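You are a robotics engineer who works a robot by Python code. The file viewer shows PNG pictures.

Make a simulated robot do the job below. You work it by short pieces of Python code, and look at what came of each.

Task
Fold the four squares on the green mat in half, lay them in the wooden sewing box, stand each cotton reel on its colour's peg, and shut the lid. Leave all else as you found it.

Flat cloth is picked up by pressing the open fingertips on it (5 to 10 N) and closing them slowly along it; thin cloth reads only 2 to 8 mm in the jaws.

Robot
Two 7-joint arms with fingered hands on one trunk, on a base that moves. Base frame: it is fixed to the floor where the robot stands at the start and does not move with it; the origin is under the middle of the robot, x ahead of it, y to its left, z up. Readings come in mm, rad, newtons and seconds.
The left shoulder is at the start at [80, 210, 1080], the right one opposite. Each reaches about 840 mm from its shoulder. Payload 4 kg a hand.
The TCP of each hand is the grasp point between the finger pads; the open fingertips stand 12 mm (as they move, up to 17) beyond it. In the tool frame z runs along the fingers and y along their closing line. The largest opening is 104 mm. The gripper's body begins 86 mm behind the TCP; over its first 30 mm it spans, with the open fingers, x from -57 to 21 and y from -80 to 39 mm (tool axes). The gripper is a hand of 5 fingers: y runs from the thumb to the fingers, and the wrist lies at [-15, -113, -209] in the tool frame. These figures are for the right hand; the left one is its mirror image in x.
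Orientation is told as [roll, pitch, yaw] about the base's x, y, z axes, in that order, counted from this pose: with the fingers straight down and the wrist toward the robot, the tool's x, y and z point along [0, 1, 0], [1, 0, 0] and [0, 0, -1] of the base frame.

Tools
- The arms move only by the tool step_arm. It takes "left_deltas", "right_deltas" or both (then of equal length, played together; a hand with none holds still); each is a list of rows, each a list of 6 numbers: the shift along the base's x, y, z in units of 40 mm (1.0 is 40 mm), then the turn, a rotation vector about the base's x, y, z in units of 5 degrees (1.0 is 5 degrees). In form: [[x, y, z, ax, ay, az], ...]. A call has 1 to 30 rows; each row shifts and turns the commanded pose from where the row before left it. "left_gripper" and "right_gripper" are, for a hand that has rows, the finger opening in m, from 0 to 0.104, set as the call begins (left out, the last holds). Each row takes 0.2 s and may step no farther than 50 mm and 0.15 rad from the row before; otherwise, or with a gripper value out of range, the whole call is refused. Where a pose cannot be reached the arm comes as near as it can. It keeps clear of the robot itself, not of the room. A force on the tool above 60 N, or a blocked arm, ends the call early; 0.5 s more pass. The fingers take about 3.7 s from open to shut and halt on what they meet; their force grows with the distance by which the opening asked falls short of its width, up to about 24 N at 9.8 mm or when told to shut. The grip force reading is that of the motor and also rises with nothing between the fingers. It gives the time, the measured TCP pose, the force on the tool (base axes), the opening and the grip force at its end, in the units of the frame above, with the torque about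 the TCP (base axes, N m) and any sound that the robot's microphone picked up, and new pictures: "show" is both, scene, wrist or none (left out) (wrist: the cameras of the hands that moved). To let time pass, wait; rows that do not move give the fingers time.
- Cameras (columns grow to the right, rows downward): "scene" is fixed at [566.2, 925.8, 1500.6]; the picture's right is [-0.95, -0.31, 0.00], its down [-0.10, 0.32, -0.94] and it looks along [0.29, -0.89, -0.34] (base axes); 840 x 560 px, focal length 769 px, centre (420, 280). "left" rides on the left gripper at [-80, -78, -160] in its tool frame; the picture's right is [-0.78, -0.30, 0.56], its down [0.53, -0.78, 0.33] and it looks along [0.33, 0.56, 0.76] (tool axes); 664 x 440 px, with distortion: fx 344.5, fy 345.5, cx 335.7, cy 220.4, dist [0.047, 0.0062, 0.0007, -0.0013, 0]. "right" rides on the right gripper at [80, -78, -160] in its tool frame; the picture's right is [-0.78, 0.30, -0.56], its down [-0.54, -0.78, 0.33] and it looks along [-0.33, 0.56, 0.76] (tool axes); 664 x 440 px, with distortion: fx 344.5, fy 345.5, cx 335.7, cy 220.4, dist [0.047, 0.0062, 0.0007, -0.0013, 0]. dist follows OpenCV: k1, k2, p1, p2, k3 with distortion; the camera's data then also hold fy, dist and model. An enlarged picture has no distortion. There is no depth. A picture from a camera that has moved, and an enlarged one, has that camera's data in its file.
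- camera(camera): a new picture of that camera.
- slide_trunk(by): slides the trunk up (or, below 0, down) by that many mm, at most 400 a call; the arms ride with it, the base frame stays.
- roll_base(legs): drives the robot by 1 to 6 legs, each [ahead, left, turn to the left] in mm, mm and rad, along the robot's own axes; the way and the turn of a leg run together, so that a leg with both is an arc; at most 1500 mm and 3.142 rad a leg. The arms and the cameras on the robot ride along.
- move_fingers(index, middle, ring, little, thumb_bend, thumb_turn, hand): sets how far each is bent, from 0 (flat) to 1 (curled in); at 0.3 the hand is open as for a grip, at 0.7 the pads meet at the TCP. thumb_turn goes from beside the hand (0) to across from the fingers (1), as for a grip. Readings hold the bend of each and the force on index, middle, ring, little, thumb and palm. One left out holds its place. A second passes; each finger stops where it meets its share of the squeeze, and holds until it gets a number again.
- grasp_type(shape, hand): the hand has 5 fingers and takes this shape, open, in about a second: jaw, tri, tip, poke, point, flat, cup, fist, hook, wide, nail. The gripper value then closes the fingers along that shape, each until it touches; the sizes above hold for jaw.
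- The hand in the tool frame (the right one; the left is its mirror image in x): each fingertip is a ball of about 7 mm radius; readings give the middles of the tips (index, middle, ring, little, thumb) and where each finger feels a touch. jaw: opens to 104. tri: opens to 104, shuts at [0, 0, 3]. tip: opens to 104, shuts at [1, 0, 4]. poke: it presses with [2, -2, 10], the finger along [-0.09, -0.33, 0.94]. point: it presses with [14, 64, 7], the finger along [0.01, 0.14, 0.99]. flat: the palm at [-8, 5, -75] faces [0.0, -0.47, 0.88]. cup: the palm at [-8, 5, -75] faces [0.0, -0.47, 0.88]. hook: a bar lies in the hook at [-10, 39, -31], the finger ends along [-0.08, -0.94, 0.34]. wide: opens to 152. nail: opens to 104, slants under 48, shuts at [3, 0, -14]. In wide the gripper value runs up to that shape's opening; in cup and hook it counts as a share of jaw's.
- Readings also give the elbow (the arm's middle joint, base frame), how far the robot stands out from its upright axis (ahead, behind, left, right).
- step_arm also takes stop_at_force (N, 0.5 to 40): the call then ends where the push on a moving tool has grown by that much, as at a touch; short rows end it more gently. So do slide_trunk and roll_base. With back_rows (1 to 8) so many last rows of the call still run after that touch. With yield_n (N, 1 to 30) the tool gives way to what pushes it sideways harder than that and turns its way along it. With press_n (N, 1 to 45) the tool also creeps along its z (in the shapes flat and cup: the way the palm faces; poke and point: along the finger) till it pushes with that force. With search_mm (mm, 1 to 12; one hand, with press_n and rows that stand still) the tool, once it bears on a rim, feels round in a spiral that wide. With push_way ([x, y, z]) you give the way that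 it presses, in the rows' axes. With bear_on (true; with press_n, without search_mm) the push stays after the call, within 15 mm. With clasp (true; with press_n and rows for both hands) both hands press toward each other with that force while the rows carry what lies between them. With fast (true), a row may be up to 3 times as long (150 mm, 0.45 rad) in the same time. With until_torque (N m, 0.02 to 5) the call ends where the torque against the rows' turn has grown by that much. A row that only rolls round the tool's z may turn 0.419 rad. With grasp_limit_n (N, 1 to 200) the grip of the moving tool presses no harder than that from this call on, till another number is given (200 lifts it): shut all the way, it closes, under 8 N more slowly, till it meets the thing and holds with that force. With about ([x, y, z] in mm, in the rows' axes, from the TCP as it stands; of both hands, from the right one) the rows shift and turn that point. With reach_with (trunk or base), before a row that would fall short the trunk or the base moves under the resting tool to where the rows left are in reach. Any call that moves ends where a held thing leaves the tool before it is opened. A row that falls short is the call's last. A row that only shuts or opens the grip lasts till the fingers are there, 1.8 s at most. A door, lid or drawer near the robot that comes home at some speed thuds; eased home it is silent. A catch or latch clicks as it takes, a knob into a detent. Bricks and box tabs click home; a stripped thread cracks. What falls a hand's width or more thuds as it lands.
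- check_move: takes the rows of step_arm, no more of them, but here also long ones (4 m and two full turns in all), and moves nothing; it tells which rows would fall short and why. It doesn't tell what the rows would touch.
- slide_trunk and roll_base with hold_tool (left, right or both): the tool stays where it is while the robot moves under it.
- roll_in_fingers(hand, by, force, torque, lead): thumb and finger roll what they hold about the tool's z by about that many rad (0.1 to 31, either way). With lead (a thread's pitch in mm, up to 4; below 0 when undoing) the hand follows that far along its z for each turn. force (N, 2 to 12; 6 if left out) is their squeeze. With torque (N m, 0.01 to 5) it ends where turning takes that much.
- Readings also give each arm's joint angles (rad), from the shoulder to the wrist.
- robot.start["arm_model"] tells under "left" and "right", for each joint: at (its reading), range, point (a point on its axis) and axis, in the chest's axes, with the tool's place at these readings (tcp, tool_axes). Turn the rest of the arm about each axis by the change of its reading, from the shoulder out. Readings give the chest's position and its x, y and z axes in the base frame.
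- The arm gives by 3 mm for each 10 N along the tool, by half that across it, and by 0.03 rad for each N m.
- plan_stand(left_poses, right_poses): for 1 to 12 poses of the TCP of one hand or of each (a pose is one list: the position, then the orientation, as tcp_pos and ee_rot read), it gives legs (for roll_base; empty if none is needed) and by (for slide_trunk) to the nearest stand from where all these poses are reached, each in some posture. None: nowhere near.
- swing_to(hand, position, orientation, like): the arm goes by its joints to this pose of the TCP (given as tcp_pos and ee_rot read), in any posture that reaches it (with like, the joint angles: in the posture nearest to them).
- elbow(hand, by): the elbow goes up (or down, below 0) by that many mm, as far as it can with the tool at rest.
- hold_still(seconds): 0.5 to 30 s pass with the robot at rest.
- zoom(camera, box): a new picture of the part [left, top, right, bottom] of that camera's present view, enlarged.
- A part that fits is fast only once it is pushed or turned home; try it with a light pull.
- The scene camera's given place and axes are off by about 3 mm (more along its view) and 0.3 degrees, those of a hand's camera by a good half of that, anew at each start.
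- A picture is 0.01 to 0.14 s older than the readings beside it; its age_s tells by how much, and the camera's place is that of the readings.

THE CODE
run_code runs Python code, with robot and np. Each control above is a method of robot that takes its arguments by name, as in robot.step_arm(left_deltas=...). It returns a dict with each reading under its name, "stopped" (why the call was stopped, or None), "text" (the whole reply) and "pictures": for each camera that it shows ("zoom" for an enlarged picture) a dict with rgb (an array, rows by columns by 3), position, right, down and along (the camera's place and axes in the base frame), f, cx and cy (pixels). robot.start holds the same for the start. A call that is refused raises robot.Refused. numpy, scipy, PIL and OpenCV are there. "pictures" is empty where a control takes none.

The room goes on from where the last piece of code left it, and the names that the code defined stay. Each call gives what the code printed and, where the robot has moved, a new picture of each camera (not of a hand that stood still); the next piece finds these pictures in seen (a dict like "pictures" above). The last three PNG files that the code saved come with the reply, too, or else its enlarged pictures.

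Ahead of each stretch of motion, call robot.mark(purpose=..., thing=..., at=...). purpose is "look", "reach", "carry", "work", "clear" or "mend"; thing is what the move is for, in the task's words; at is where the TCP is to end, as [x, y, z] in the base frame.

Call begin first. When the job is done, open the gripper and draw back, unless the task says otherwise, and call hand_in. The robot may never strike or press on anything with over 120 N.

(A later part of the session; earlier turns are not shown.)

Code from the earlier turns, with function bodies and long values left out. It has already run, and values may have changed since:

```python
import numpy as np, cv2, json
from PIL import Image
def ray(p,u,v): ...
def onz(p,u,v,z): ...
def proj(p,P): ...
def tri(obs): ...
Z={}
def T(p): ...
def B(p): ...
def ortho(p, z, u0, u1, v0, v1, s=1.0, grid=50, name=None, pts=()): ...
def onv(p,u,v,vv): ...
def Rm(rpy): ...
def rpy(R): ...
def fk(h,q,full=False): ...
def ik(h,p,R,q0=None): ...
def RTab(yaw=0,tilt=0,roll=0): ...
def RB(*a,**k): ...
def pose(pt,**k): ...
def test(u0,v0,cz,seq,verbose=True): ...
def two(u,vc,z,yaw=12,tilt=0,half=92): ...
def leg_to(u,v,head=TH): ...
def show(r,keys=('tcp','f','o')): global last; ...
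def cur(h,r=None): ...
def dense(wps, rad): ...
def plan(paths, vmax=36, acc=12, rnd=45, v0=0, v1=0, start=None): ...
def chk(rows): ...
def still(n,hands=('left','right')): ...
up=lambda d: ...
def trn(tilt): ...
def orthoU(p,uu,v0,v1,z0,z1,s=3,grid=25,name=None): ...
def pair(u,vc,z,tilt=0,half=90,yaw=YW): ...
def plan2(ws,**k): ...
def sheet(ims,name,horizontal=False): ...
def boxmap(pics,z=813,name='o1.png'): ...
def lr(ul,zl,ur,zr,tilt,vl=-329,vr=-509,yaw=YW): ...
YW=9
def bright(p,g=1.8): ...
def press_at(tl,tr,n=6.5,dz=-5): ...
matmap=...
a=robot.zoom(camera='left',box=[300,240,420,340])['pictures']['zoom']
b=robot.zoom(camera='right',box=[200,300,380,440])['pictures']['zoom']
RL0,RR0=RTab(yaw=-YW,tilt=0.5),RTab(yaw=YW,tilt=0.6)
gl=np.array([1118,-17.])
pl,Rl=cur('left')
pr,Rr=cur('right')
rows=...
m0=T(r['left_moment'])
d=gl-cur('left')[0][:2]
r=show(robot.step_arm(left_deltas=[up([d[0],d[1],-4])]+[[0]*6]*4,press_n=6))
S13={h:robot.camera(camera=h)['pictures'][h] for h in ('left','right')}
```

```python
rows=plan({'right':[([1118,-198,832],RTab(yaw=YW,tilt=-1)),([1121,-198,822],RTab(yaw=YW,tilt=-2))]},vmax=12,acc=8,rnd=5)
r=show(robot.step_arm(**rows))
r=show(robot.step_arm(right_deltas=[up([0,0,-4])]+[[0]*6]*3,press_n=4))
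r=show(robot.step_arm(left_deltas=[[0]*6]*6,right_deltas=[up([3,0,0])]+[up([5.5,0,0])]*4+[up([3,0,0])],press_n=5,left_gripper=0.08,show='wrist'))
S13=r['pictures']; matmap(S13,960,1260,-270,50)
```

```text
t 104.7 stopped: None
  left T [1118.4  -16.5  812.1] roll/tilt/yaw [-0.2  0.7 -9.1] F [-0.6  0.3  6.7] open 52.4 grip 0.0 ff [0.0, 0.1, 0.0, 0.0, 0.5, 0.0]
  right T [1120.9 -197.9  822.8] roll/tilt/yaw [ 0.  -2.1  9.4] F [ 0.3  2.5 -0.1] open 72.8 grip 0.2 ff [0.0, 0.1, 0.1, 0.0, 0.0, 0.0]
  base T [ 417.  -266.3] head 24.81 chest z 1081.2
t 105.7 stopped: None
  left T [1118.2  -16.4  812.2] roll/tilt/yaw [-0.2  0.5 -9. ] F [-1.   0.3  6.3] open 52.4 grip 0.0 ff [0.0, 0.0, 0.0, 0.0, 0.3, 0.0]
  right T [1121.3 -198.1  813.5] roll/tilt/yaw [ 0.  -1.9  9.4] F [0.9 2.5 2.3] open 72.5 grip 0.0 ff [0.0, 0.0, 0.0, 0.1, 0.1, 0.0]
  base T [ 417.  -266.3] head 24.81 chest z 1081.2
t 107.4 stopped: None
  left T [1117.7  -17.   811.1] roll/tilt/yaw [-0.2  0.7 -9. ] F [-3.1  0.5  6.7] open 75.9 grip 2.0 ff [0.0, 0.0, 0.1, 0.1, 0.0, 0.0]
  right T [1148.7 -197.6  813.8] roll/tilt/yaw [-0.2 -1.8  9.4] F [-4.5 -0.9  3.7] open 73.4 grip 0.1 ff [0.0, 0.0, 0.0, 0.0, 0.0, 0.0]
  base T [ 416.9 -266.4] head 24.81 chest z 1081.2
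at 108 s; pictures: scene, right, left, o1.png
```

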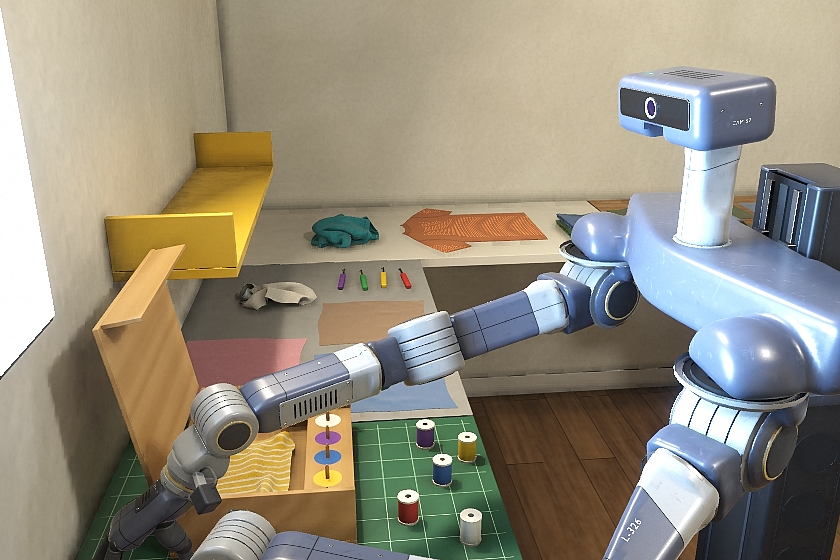

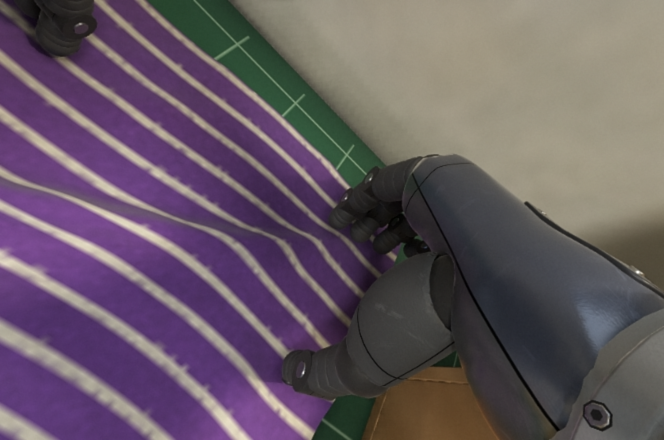

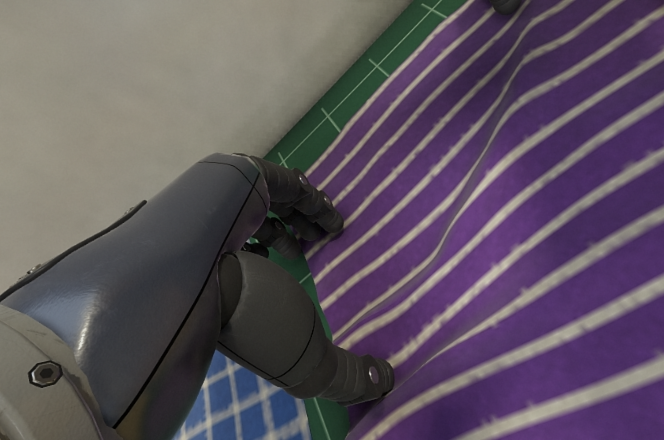

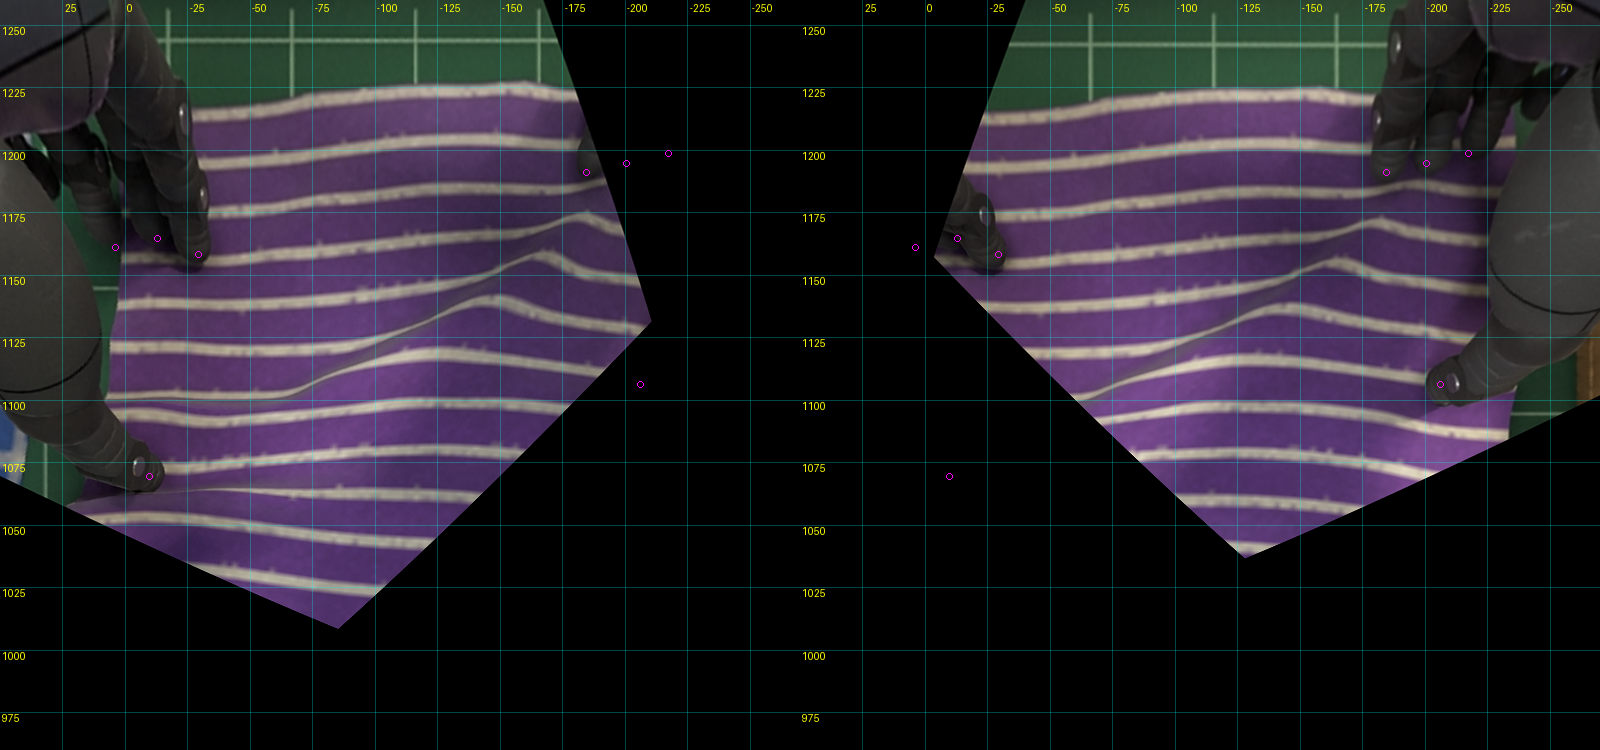

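```python
r=show(robot.step_arm(left_deltas=[[0]*6]*10,press_n=6,left_gripper=0.0,grasp_limit_n=18)); print(r['left_fingertips'])
S13={h:robot.camera(camera=h)['pictures'][h] for h in ('left','right')}; matmap(S13,960,1260,-270,50)
a=robot.zoom(camera='left',box=[280,210,440,340])['pictures']['zoom']; Image.fromarray(bright(a,1.6)['rgb']).save('z.png')
```

```text
t 110.2 stopped: None
  left T [1119.5  -17.8  811.4] roll/tilt/yaw [-0.3  1.3 -9. ] F [ 1.7 -0.6  7.4] open 9.8 grip 18.4 ff [0.1, 0.0, 0.1, 0.1, 0.1, 0.1]
  right T [1150.1 -197.7  813.6] roll/tilt/yaw [-0.2 -1.6  9.4] F [-3.  -1.1  3.7] open 73.1 grip 0.2 ff [0.1, 0.0, 0.1, 0.1, 0.0, 0.0]
  base T [ 416.9 -266.4] head 24.81 chest z 1081.2
[[-5.7, 11.0, 3.9], [11.8, 9.0, 3.0], [26.6, 7.6, 1.4], [42.6, 8.2, -11.5], [-1.6, -1.8, -0.9]]
at 110 s; pictures: scene, left, o1.png, z.png
```

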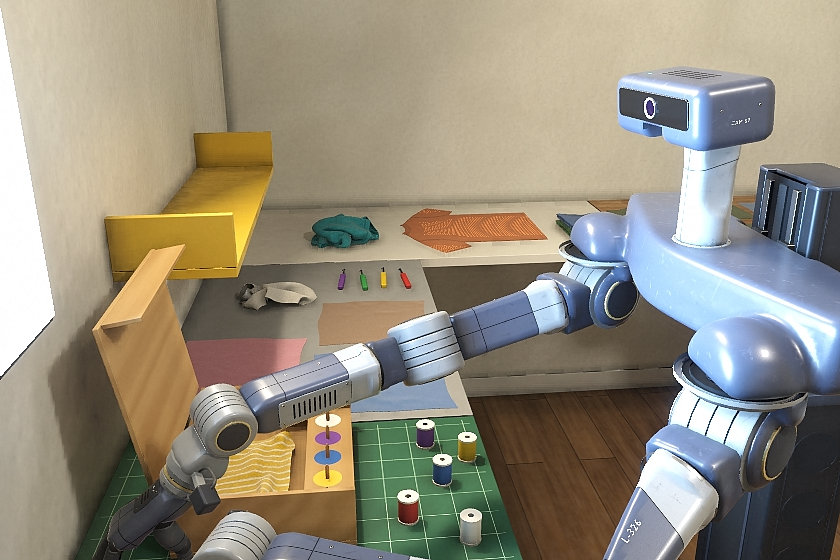

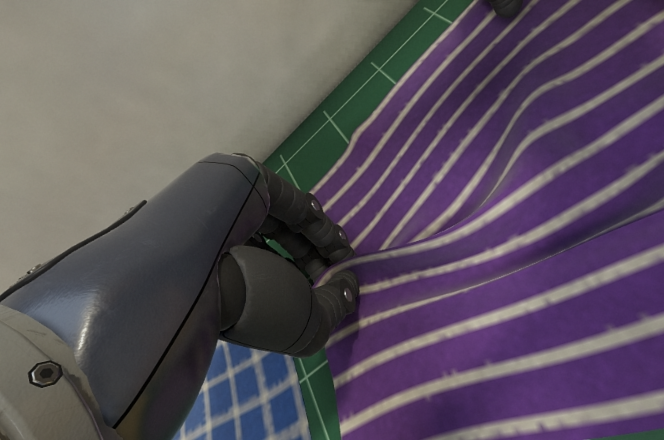

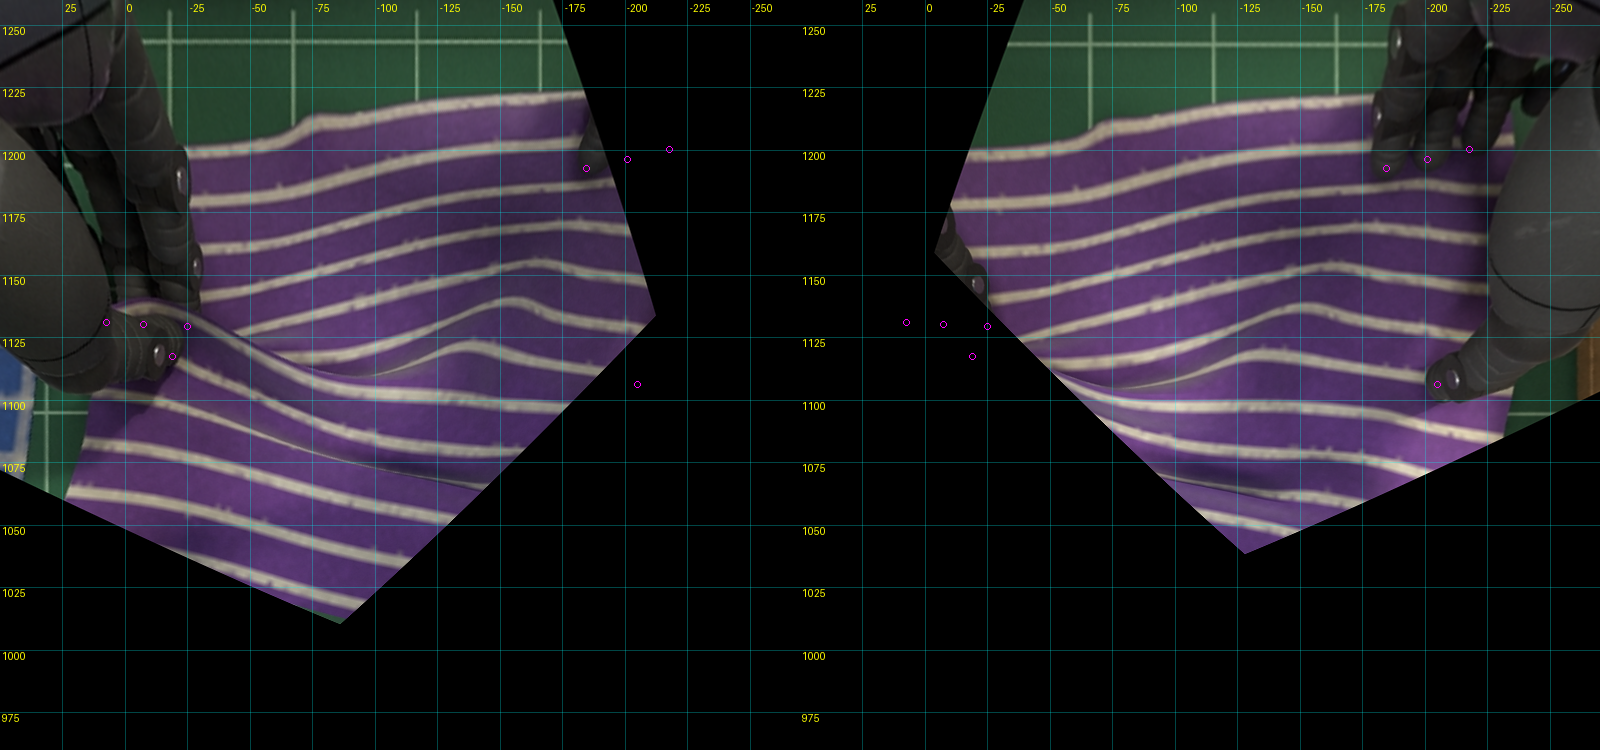

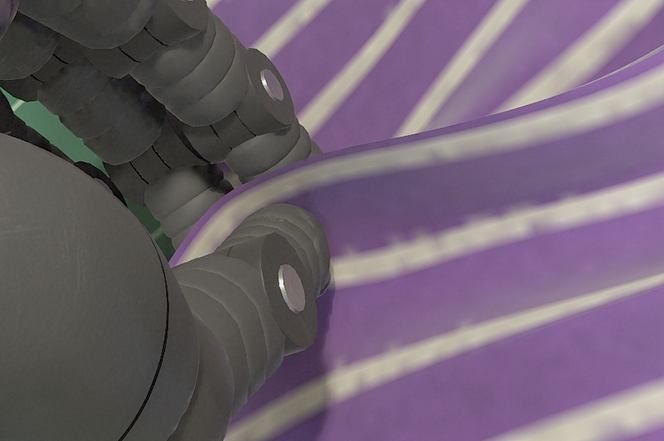

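```python
gr=np.array([1112,-198.])
pr,Rr=cur('right')
rows=plan({'right':[(pr+[0,0,26],Rr),([1114,-198,838],RR0),([*gr,823],RR0)]},vmax=16,acc=8,rnd=[8,6])
k=2
r=show(robot.step_arm(right_deltas=rows['right_deltas'][:k]))
r=show(robot.step_arm(right_deltas=rows['right_deltas'][k:],right_gripper=0.09))
m0=T(r['right_moment'])
d=gr-cur('right')[0][:2]
r=show(robot.step_arm(right_deltas=[up([d[0],d[1],-4])]+[[0]*6]*4,press_n=6)); print(r['right_fingertips'],m0,T(r['right_moment']))
S13={h:robot.camera(camera=h)['pictures'][h] for h in ('left','right')}; matmap(S13,960,1260,-270,50)
```

```text
t 111.4 stopped: None
  left T [1119.8  -16.6  812.1] roll/tilt/yaw [-0.3  1.3 -9. ] F [ 0.5  0.4 10.1] open 5.9 grip 17.4 ff [0.0, 0.0, 0.1, 0.0, 0.0, 0.1]
  right T [1149.8 -198.3  827.7] roll/tilt/yaw [-0.2 -2.1  9.4] F [ 0.4  1.7 -0.1] open 73.1 grip 0.1 ff [0.0, 0.0, 0.1, 0.0, 0.1, 0.1]
  base T [ 417.1 -266.3] head 24.81 chest z 1081.2
t 112.9 stopped: None
  left T [1119.8  -16.7  812.1] roll/tilt/yaw [-0.2  1.3 -9. ] F [0.7 0.8 9.7] open 5.9 grip 18.1 ff [0.1, 0.0, 0.0, 0.0, 0.1, 0.0]
  right T [1110.6 -199.   821. ] roll/tilt/yaw [0.  0.2 8.8] F [ 0.6  2.5 -1.9] open 89.6 grip 0.1 ff [0.0, 0.0, 0.0, 0.0, 0.1, 0.1]
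  base T [ 417.  -266.3] head 24.81 chest z 1081.2
t 114.4 stopped: None
  left T [1119.6  -16.8  812.1] roll/tilt/yaw [-0.2  1.4 -8.9] F [1.8 0.6 8.9] open 5.6 grip 18.1 ff [0.0, 0.0, 0.0, 0.0, 0.0, 0.0]
  right T [1112.7 -197.6  811.3] roll/tilt/yaw [-0.1  0.8  8.9] F [-0.2  0.3  7.6] open 89.0 grip 0.1 ff [0.0, 0.0, 0.0, 0.0, 0.2, 0.1]
  base T [ 416.9 -266.4] head 24.81 chest z 1081.2
[[7.5, 51.0, 4.0], [-11.0, 51.6, 3.7], [-27.8, 52.2, -0.1], [-42.1, 49.0, -15.0], [-1.1, -54.5, 3.7]] [-0.25  0.05 -0.19] [-0.1  -0.03 -0.07]
at 114 s; pictures: scene, right, left, o1.png
```

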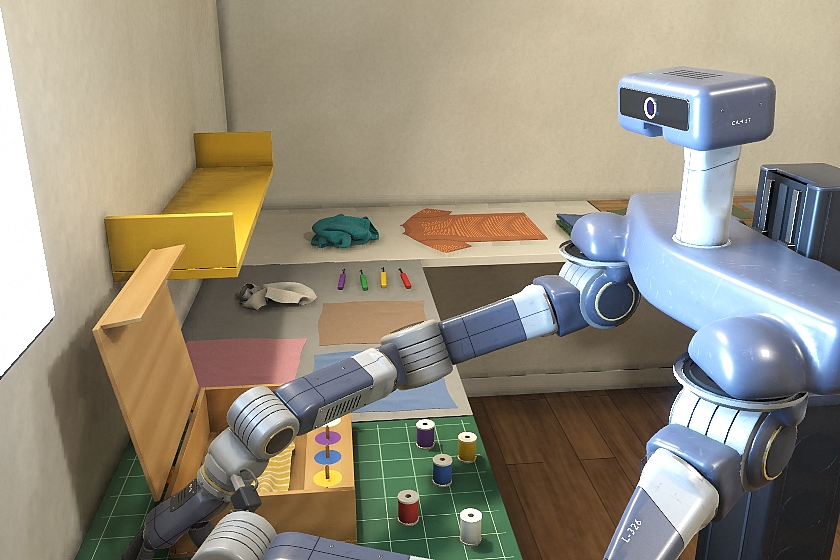

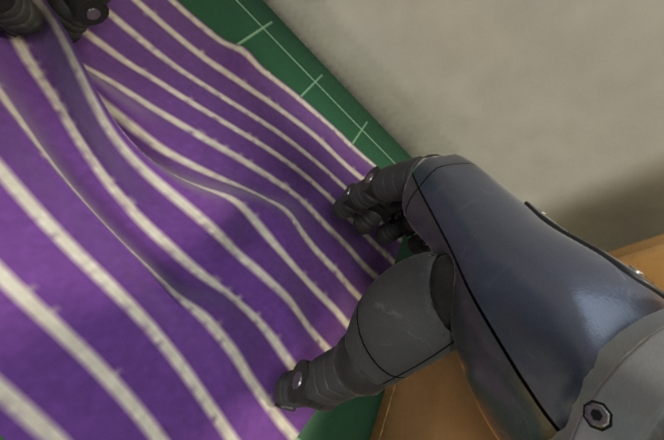

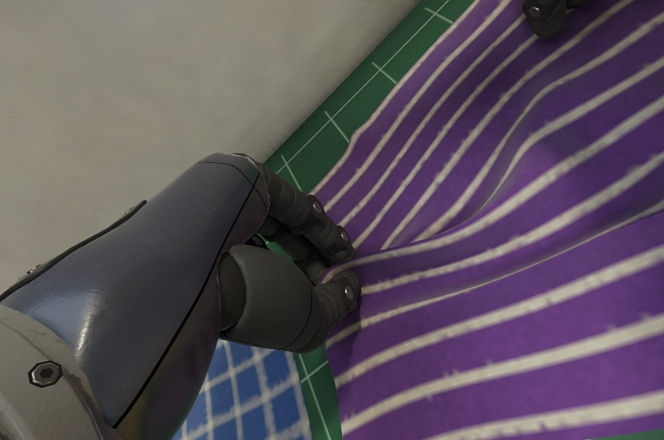

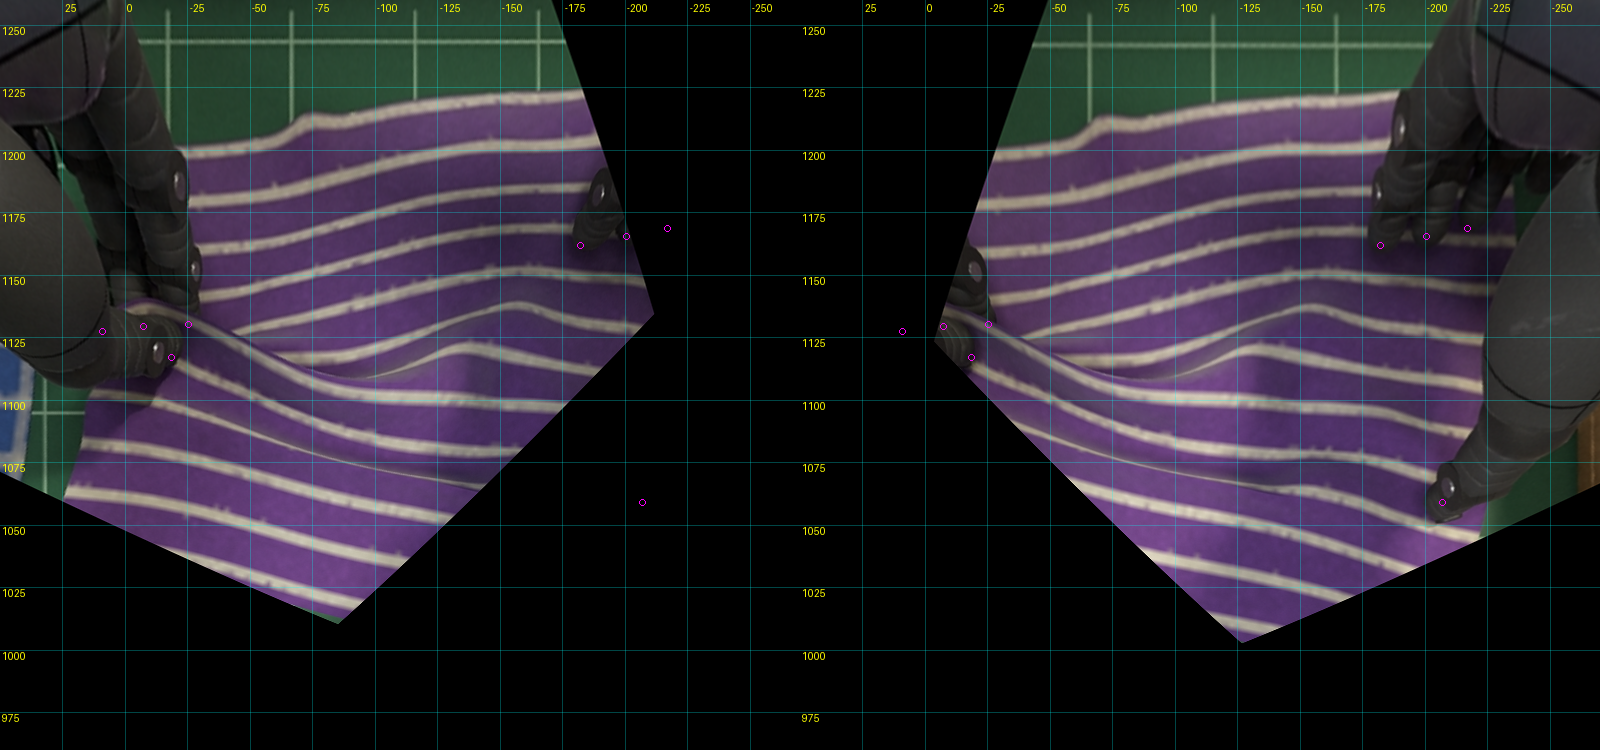

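```python
r=show(robot.step_arm(right_deltas=[[0]*6]*12,press_n=6,right_gripper=0.0,grasp_limit_n=18)); print(r['right_fingertips'])
S13={h:robot.camera(camera=h)['pictures'][h] for h in ('left','right')}; matmap(S13,960,1260,-270,50)
a=robot.zoom(camera='right',box=[240,210,400,340])['pictures']['zoom']; Image.fromarray(bright(a,1.6)['rgb']).save('z.png')
```

```text
t 120.1 stopped: None
  left T [1119.4  -17.1  812.1] roll/tilt/yaw [-0.3  1.3 -9. ] F [1.1 0.6 9. ] open 5.6 grip 18.6 ff [0.0, 0.0, 0.1, 0.0, 0.1, 0.1]
  right T [1113.2 -195.5  812.5] roll/tilt/yaw [0.3 0.8 9. ] F [1.5 3.3 7.1] open 4.5 grip 17.7 ff [2.7, 0.1, 0.0, 0.1, 0.0, 0.1]
  base T [ 417.  -266.3] head 24.81 chest z 1081.2
[[3.9, 6.3, 4.4], [-9.9, 5.7, 3.2], [-27.6, 0.9, 0.3], [-42.9, 40.7, -11.4], [0.5, -8.8, 1.4]]
at 120 s; pictures: scene, right, o1.png, z.png
```

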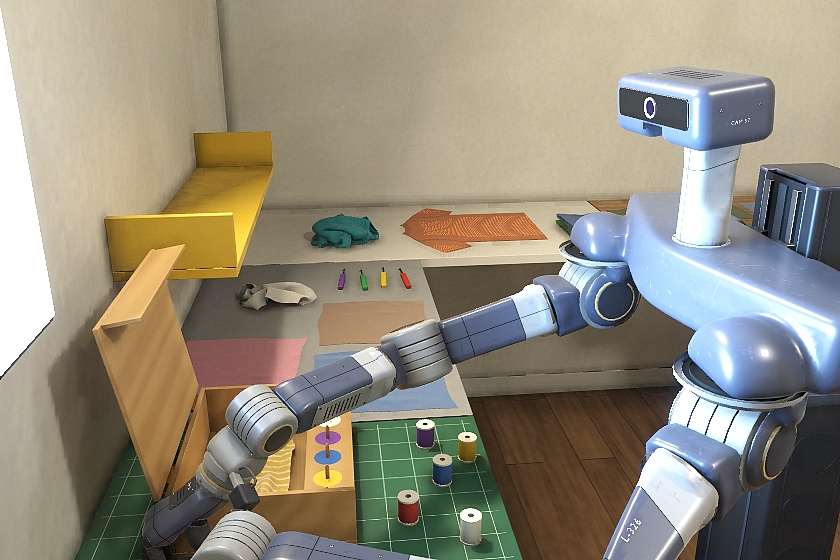

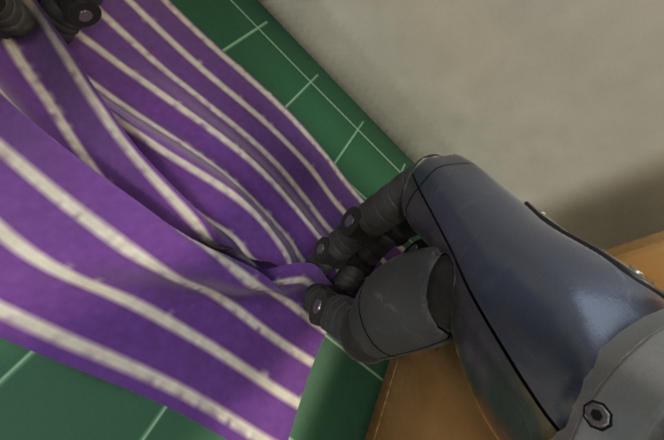

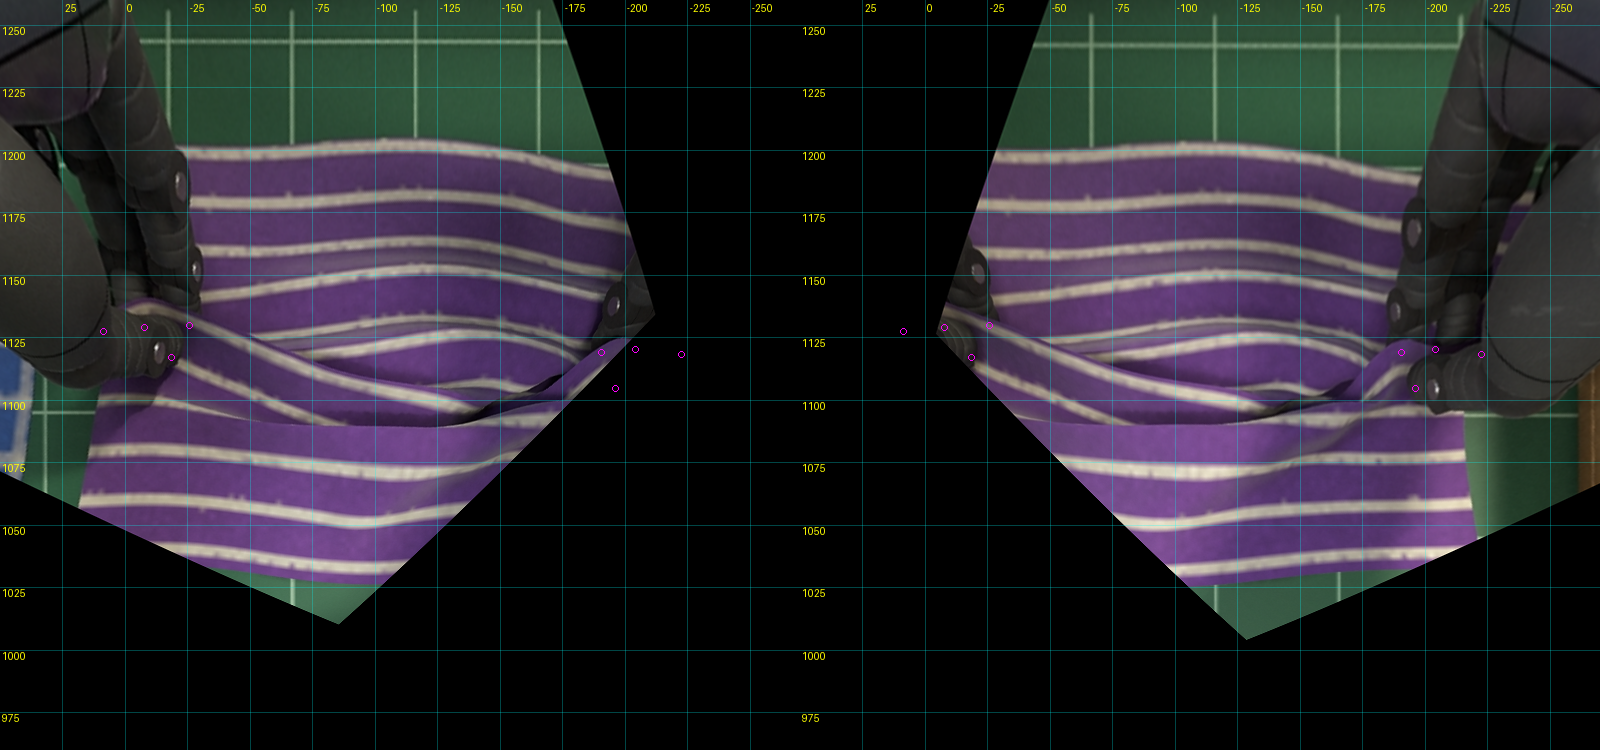

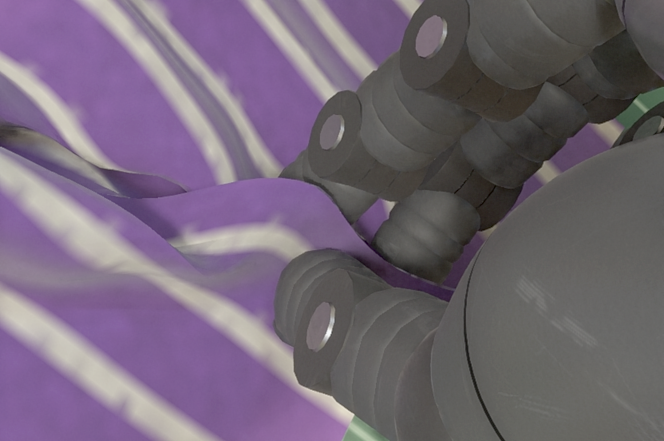

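```python
robot.mark(purpose='work',thing='purple square (fold in half)',at=B([1052,-190,1030]).tolist())
pl,Rl=cur('left'); pr,Rr=cur('right')
rows=plan({'left':[([1117,-11,880],Rl),([1055,-9,1030],RTab(yaw=-12,tilt=12))],'right':[([1113,-191,880],Rr),([1052,-190,1030],RTab(yaw=12,tilt=12))]},vmax=24,acc=6,rnd=40)
c=chk(rows)
r=show(robot.step_arm(**rows,show='wrist')); S15=r['pictures']
sheet([orthoU(S15[h],1053,-260,60,870,1070) for h in ('left','right')],'o1.png')
```

```text
check: 14 rows: every row is in reach
left fingertips at the last pose, as now bent (base frame): [[977.0, 422.0, 1022.0], [970.0, 439.0, 1022.0], [962.0, 453.0, 1025.0], [957.0, 467.0, 1037.0], [962.0, 424.0, 1023.0]]
right fingertips at the last pose, as now bent (base frame): [[1037.0, 268.0, 1020.0], [1049.0, 253.0, 1021.0], [1054.0, 235.0, 1023.0], [1093.0, 245.0, 1044.0], [1029.0, 255.0, 1021.0]]
t 123.7 stopped: None
  left T [1054.    -8.4 1024. ] roll/tilt/yaw [  0.   11.1 -11.7] F [-0.1  0.2 -0.7] open 5.0 grip 18.3 ff [0.0, 0.0, 0.0, 0.0, 0.1, 0.0]
  right T [1051.8 -191.8 1024.2] roll/tilt/yaw [-0.1 11.1 11.6] F [ 0.1  3.2 -1.2] open 2.5 grip 18.2 ff [0.0, 0.1, 0.0, 0.0, 0.1, 0.0]
  base T [ 417.  -266.3] head 24.81 chest z 1081.0
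at 124 s; pictures: scene, right, left, o1.png
```

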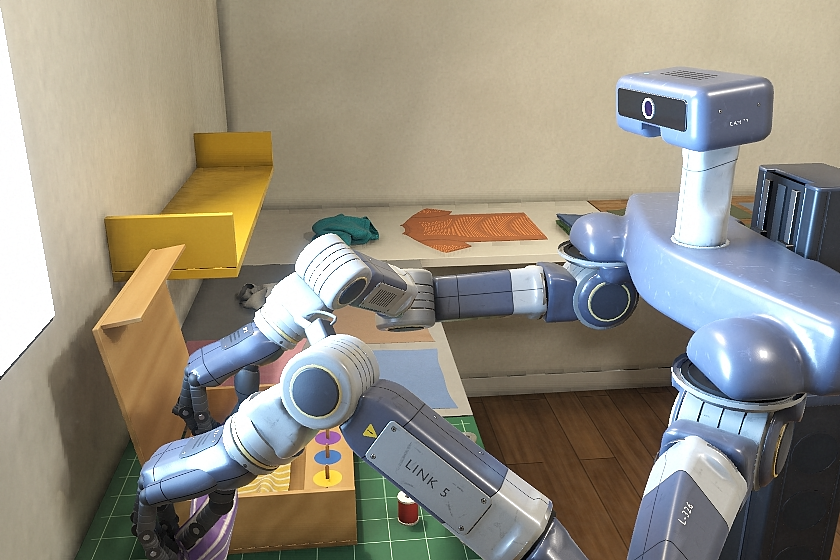

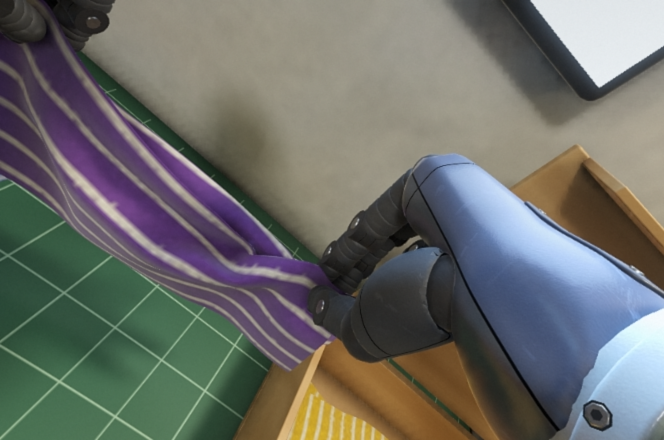

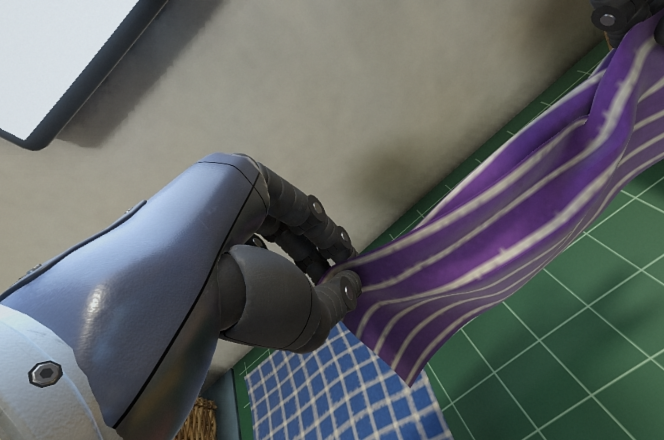

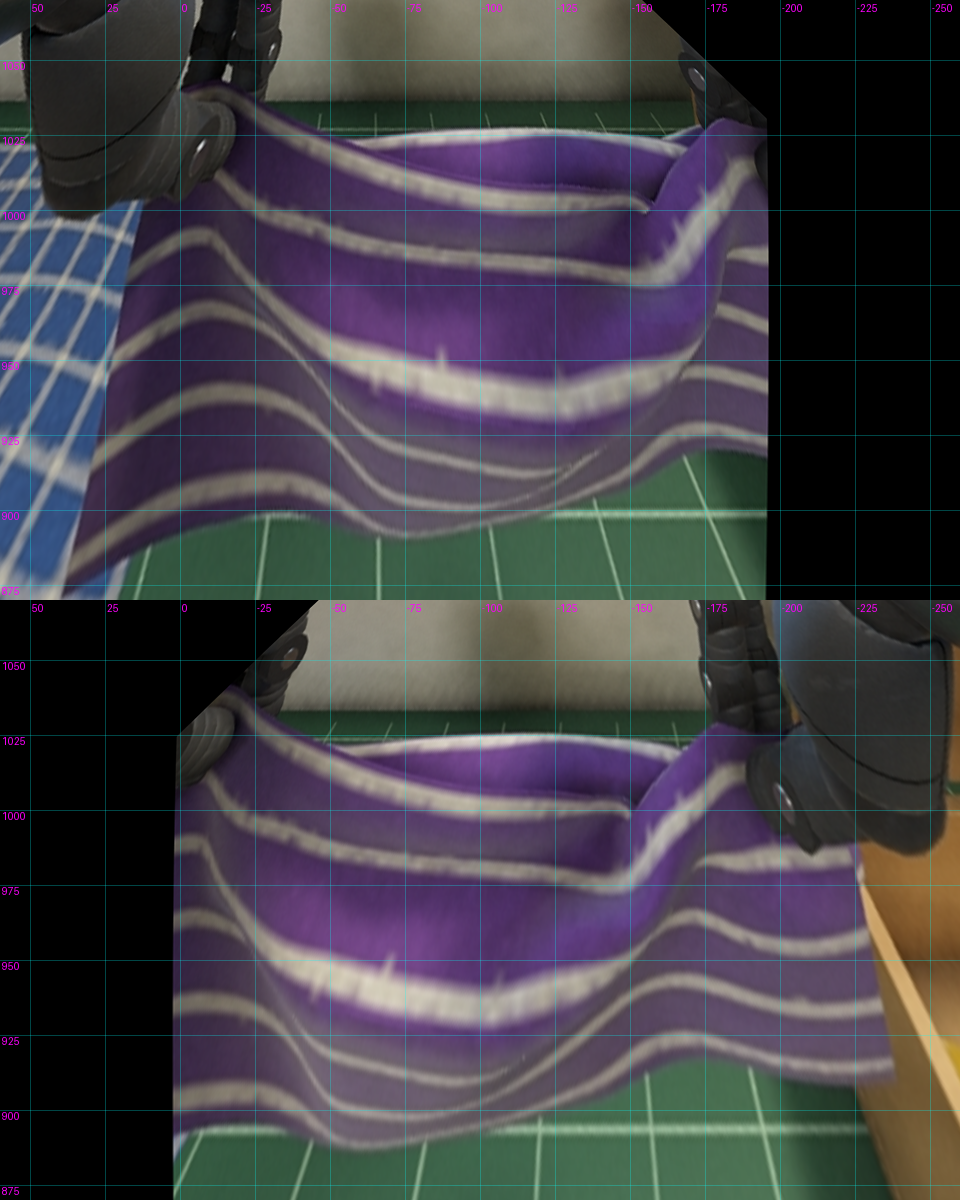

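```python
robot.mark(purpose='carry',thing='purple square',at=B([1022,-510,833]).tolist())
VL,VR=-327,-510
def L2(u,z,tilt,du=0,dz=0,dv=0): return lr(u,z,u+du,z+dz,tilt,vl=VL+dv,vr=VR+dv)
rows=plan2([L2(1052,1045,14,dv=250),L2(1060,1045,20),L2(1098,962,27,du=-2),L2(1100,906,28,du=-4,dz=-4)],vmax=28,acc=5,rnd=[30,45,15])
c=chk(rows)
if 'every row is in reach' in c['text']:
    r=show(robot.step_arm(**rows))
    Z['a']=robot.zoom(camera='scene',box=[130,340,400,540])['pictures']['zoom']
```

```text
check: 22 rows: every row is in reach
left fingertips at the last pose, as now bent (base frame): [[1149.0, 150.0, 907.0], [1142.0, 167.0, 907.0], [1133.0, 181.0, 907.0], [1126.0, 195.0, 919.0], [1135.0, 151.0, 905.0]]
right fingertips at the last pose, as now bent (base frame): [[1213.0, -7.0, 900.0], [1219.0, -19.0, 901.0], [1226.0, -36.0, 901.0], [1259.0, -30.0, 932.0], [1203.0, -18.0, 896.0]]
t 129.7 stopped: None
  left T [1099.  -327.   905.4] roll/tilt/yaw [  0.4  27.7 -12.2] F [-0.7 -0.8 -1.4] open 2.2 grip 18.1 ff [0.1, 0.0, 0.0, 0.1, 0.0, 0.0]
  right T [1096.3 -510.5  901.5] roll/tilt/yaw [-0.1 28.  12.3] F [ 0.   1.3 -0.6] open 2.5 grip 18.2 ff [0.0, 0.1, 0.0, 0.0, 0.0, 0.0]
  base T [ 417.  -266.3] head 24.81 chest z 1081.2
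at 130 s; pictures: scene, right, left, 189_zoom.png
```

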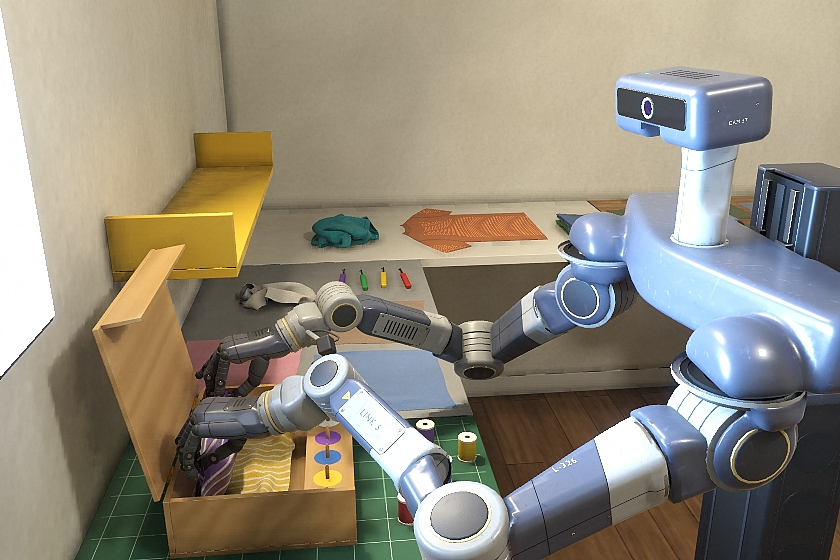

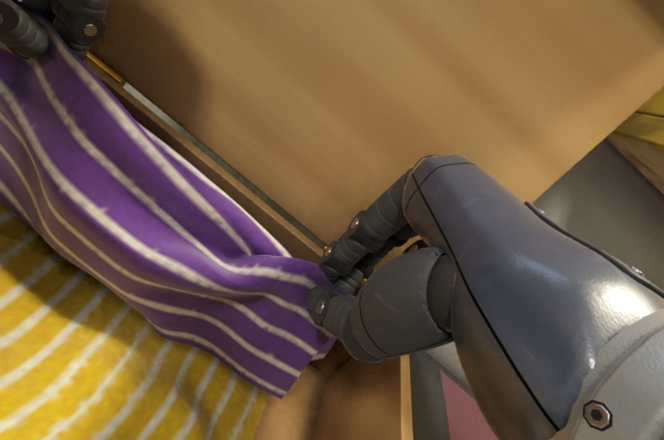

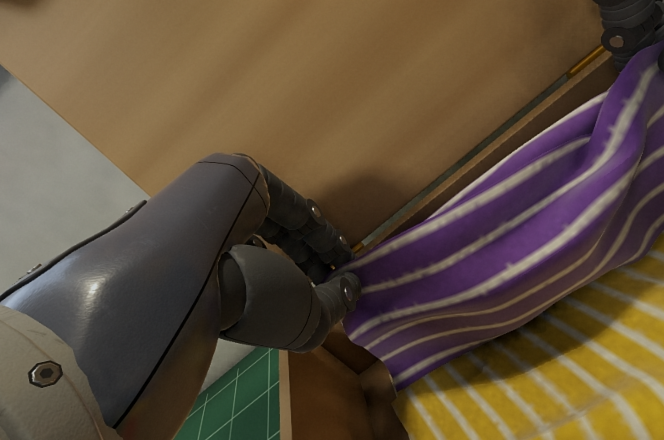

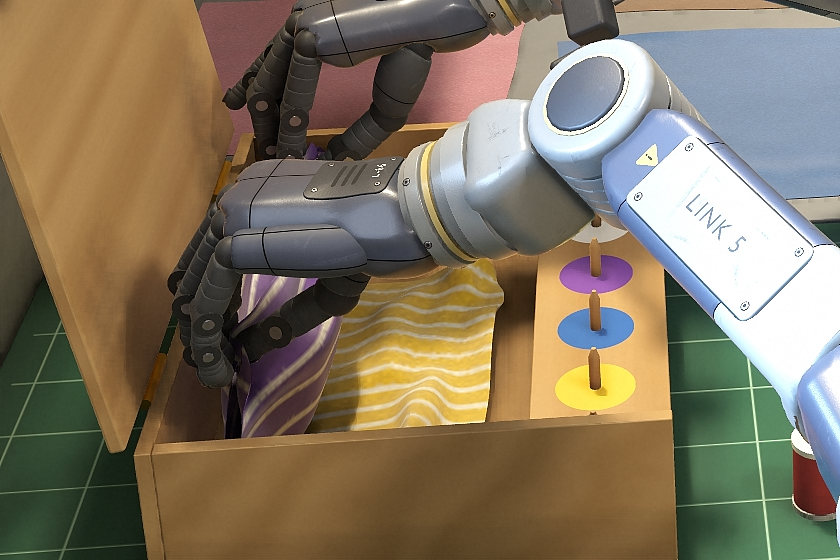

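```python
print(T(r['left_elbow']),T(r['right_elbow']))
rows=plan2([L2(1060,878,17,du=0,dz=-2),L2(1018,836,6,du=2)],vmax=12,acc=4,rnd=[40])
c=chk(rows)
if 'every row is in reach' in c['text']:
    r=show(robot.step_arm(**rows,show='wrist')); print(T(r['left_elbow']),T(r['right_elbow']))
    boxmap([r['pictures']['left'],r['pictures']['right']],z=818)
```

```text
[ 783.16    1.88 1005.  ] [ 650.42 -659.05  898.  ]
check: 13 rows: every row is in reach
left fingertips at the last pose, as now bent (base frame): [[1074.0, 118.0, 832.0], [1067.0, 133.0, 833.0], [1059.0, 148.0, 836.0], [1055.0, 162.0, 848.0], [1060.0, 118.0, 836.0]]
right fingertips at the last pose, as now bent (base frame): [[1142.0, -39.0, 832.0], [1148.0, -50.0, 833.0], [1156.0, -67.0, 835.0], [1196.0, -56.0, 852.0], [1132.0, -50.0, 833.0]]
t 132.8 stopped: None
  left T [1017.7 -327.5  836.3] roll/tilt/yaw [ -0.3   6.4 -11.9] F [ 0.7 -0.9 -0.3] open 2.0 grip 17.9 ff [0.0, 0.0, 0.0, 0.0, 0.0, 0.0]
  right T [1019.6 -509.3  836. ] roll/tilt/yaw [ 0.1  6.4 11.8] F [0.1 2.2 0.8] open 2.5 grip 17.3 ff [0.0, 0.1, 0.0, 0.0, 0.0, 0.1]
  base T [ 417.  -266.3] head 24.81 chest z 1081.0
[781.1   -2.67 995.  ] [ 642.75 -668.75  901.  ]
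at 133 s; pictures: scene, right, left, o1.png
```

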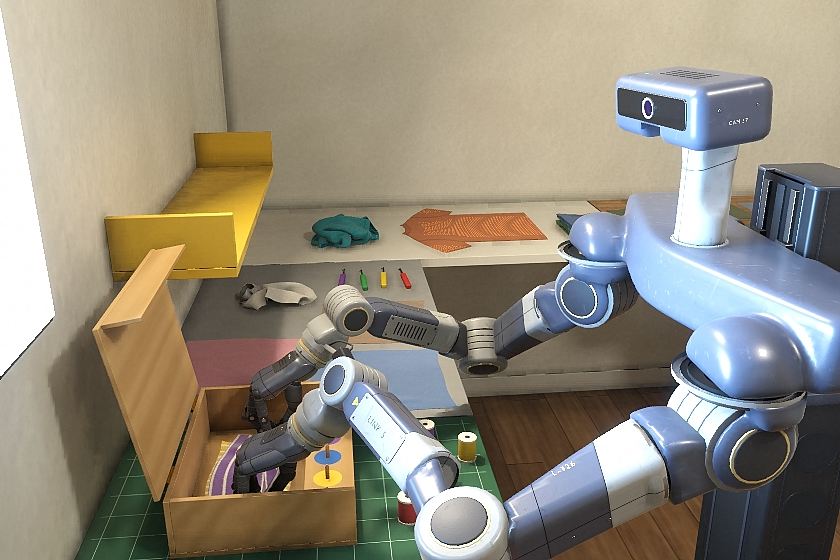

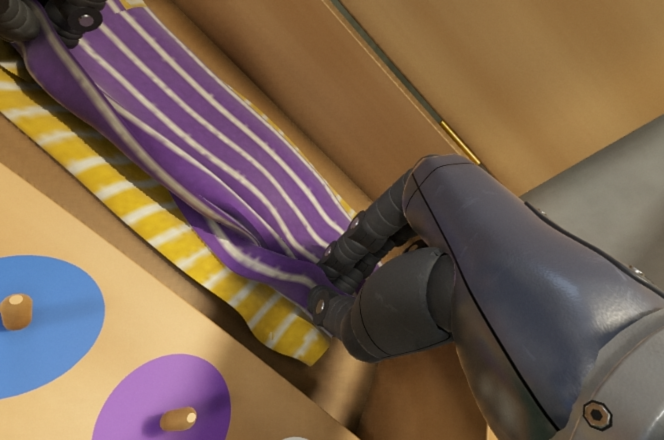

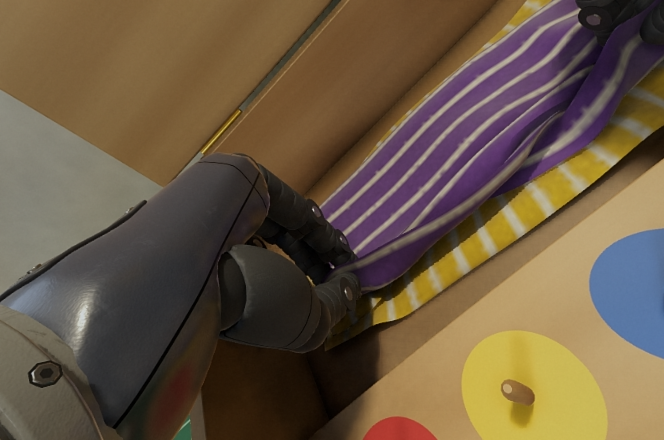

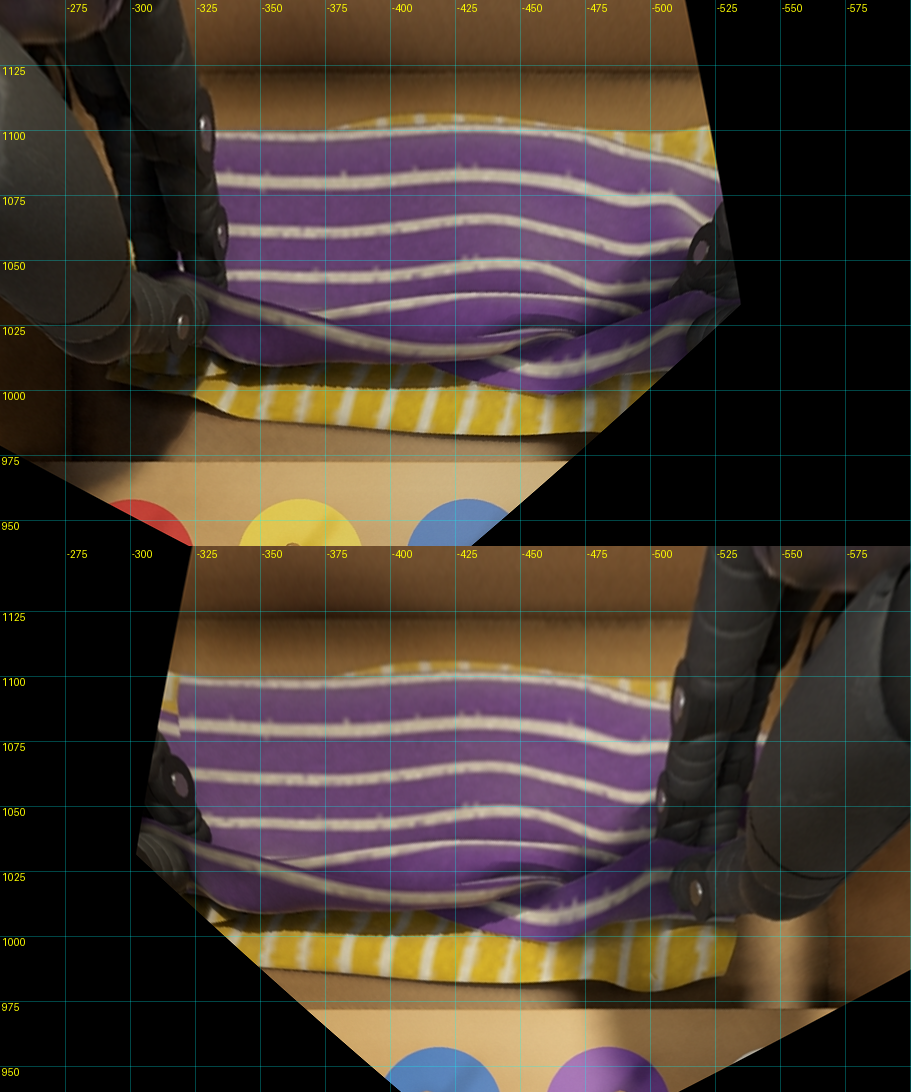

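```python
robot.mark(purpose='clear',thing='purple square',at=B([1000,-500,950]).tolist())
r=show(robot.step_arm(left_deltas=[up([-8,0,0]),up([-7,0,0]),up([-3,0,0])],right_deltas=[up([-8,0,0]),up([-8,0,0]),up([-4,0,0])],left_gripper=0.03,right_gripper=0.03,show='wrist'))
boxmap([r['pictures']['left'],r['pictures']['right']],z=818)
```

```text
t 134.6 stopped: None
  left T [1000.8 -327.2  836.3] roll/tilt/yaw [ -0.3   6.4 -11.9] F [ 0.4  0.1 -0.2] open 30.2 grip 0.1 ff [0.1, 0.0, 0.0, 0.1, 0.1, 0.0]
  right T [1000.2 -509.6  836.1] roll/tilt/yaw [ 0.1  6.4 11.8] F [2.8 2.3 1.4] open 30.0 grip 0.1 ff [0.0, 0.1, 0.1, 0.0, 1.7, 0.0]
  base T [ 417.1 -266.3] head 24.81 chest z 1081.1
at 135 s; pictures: scene, right, left, o1.png
```

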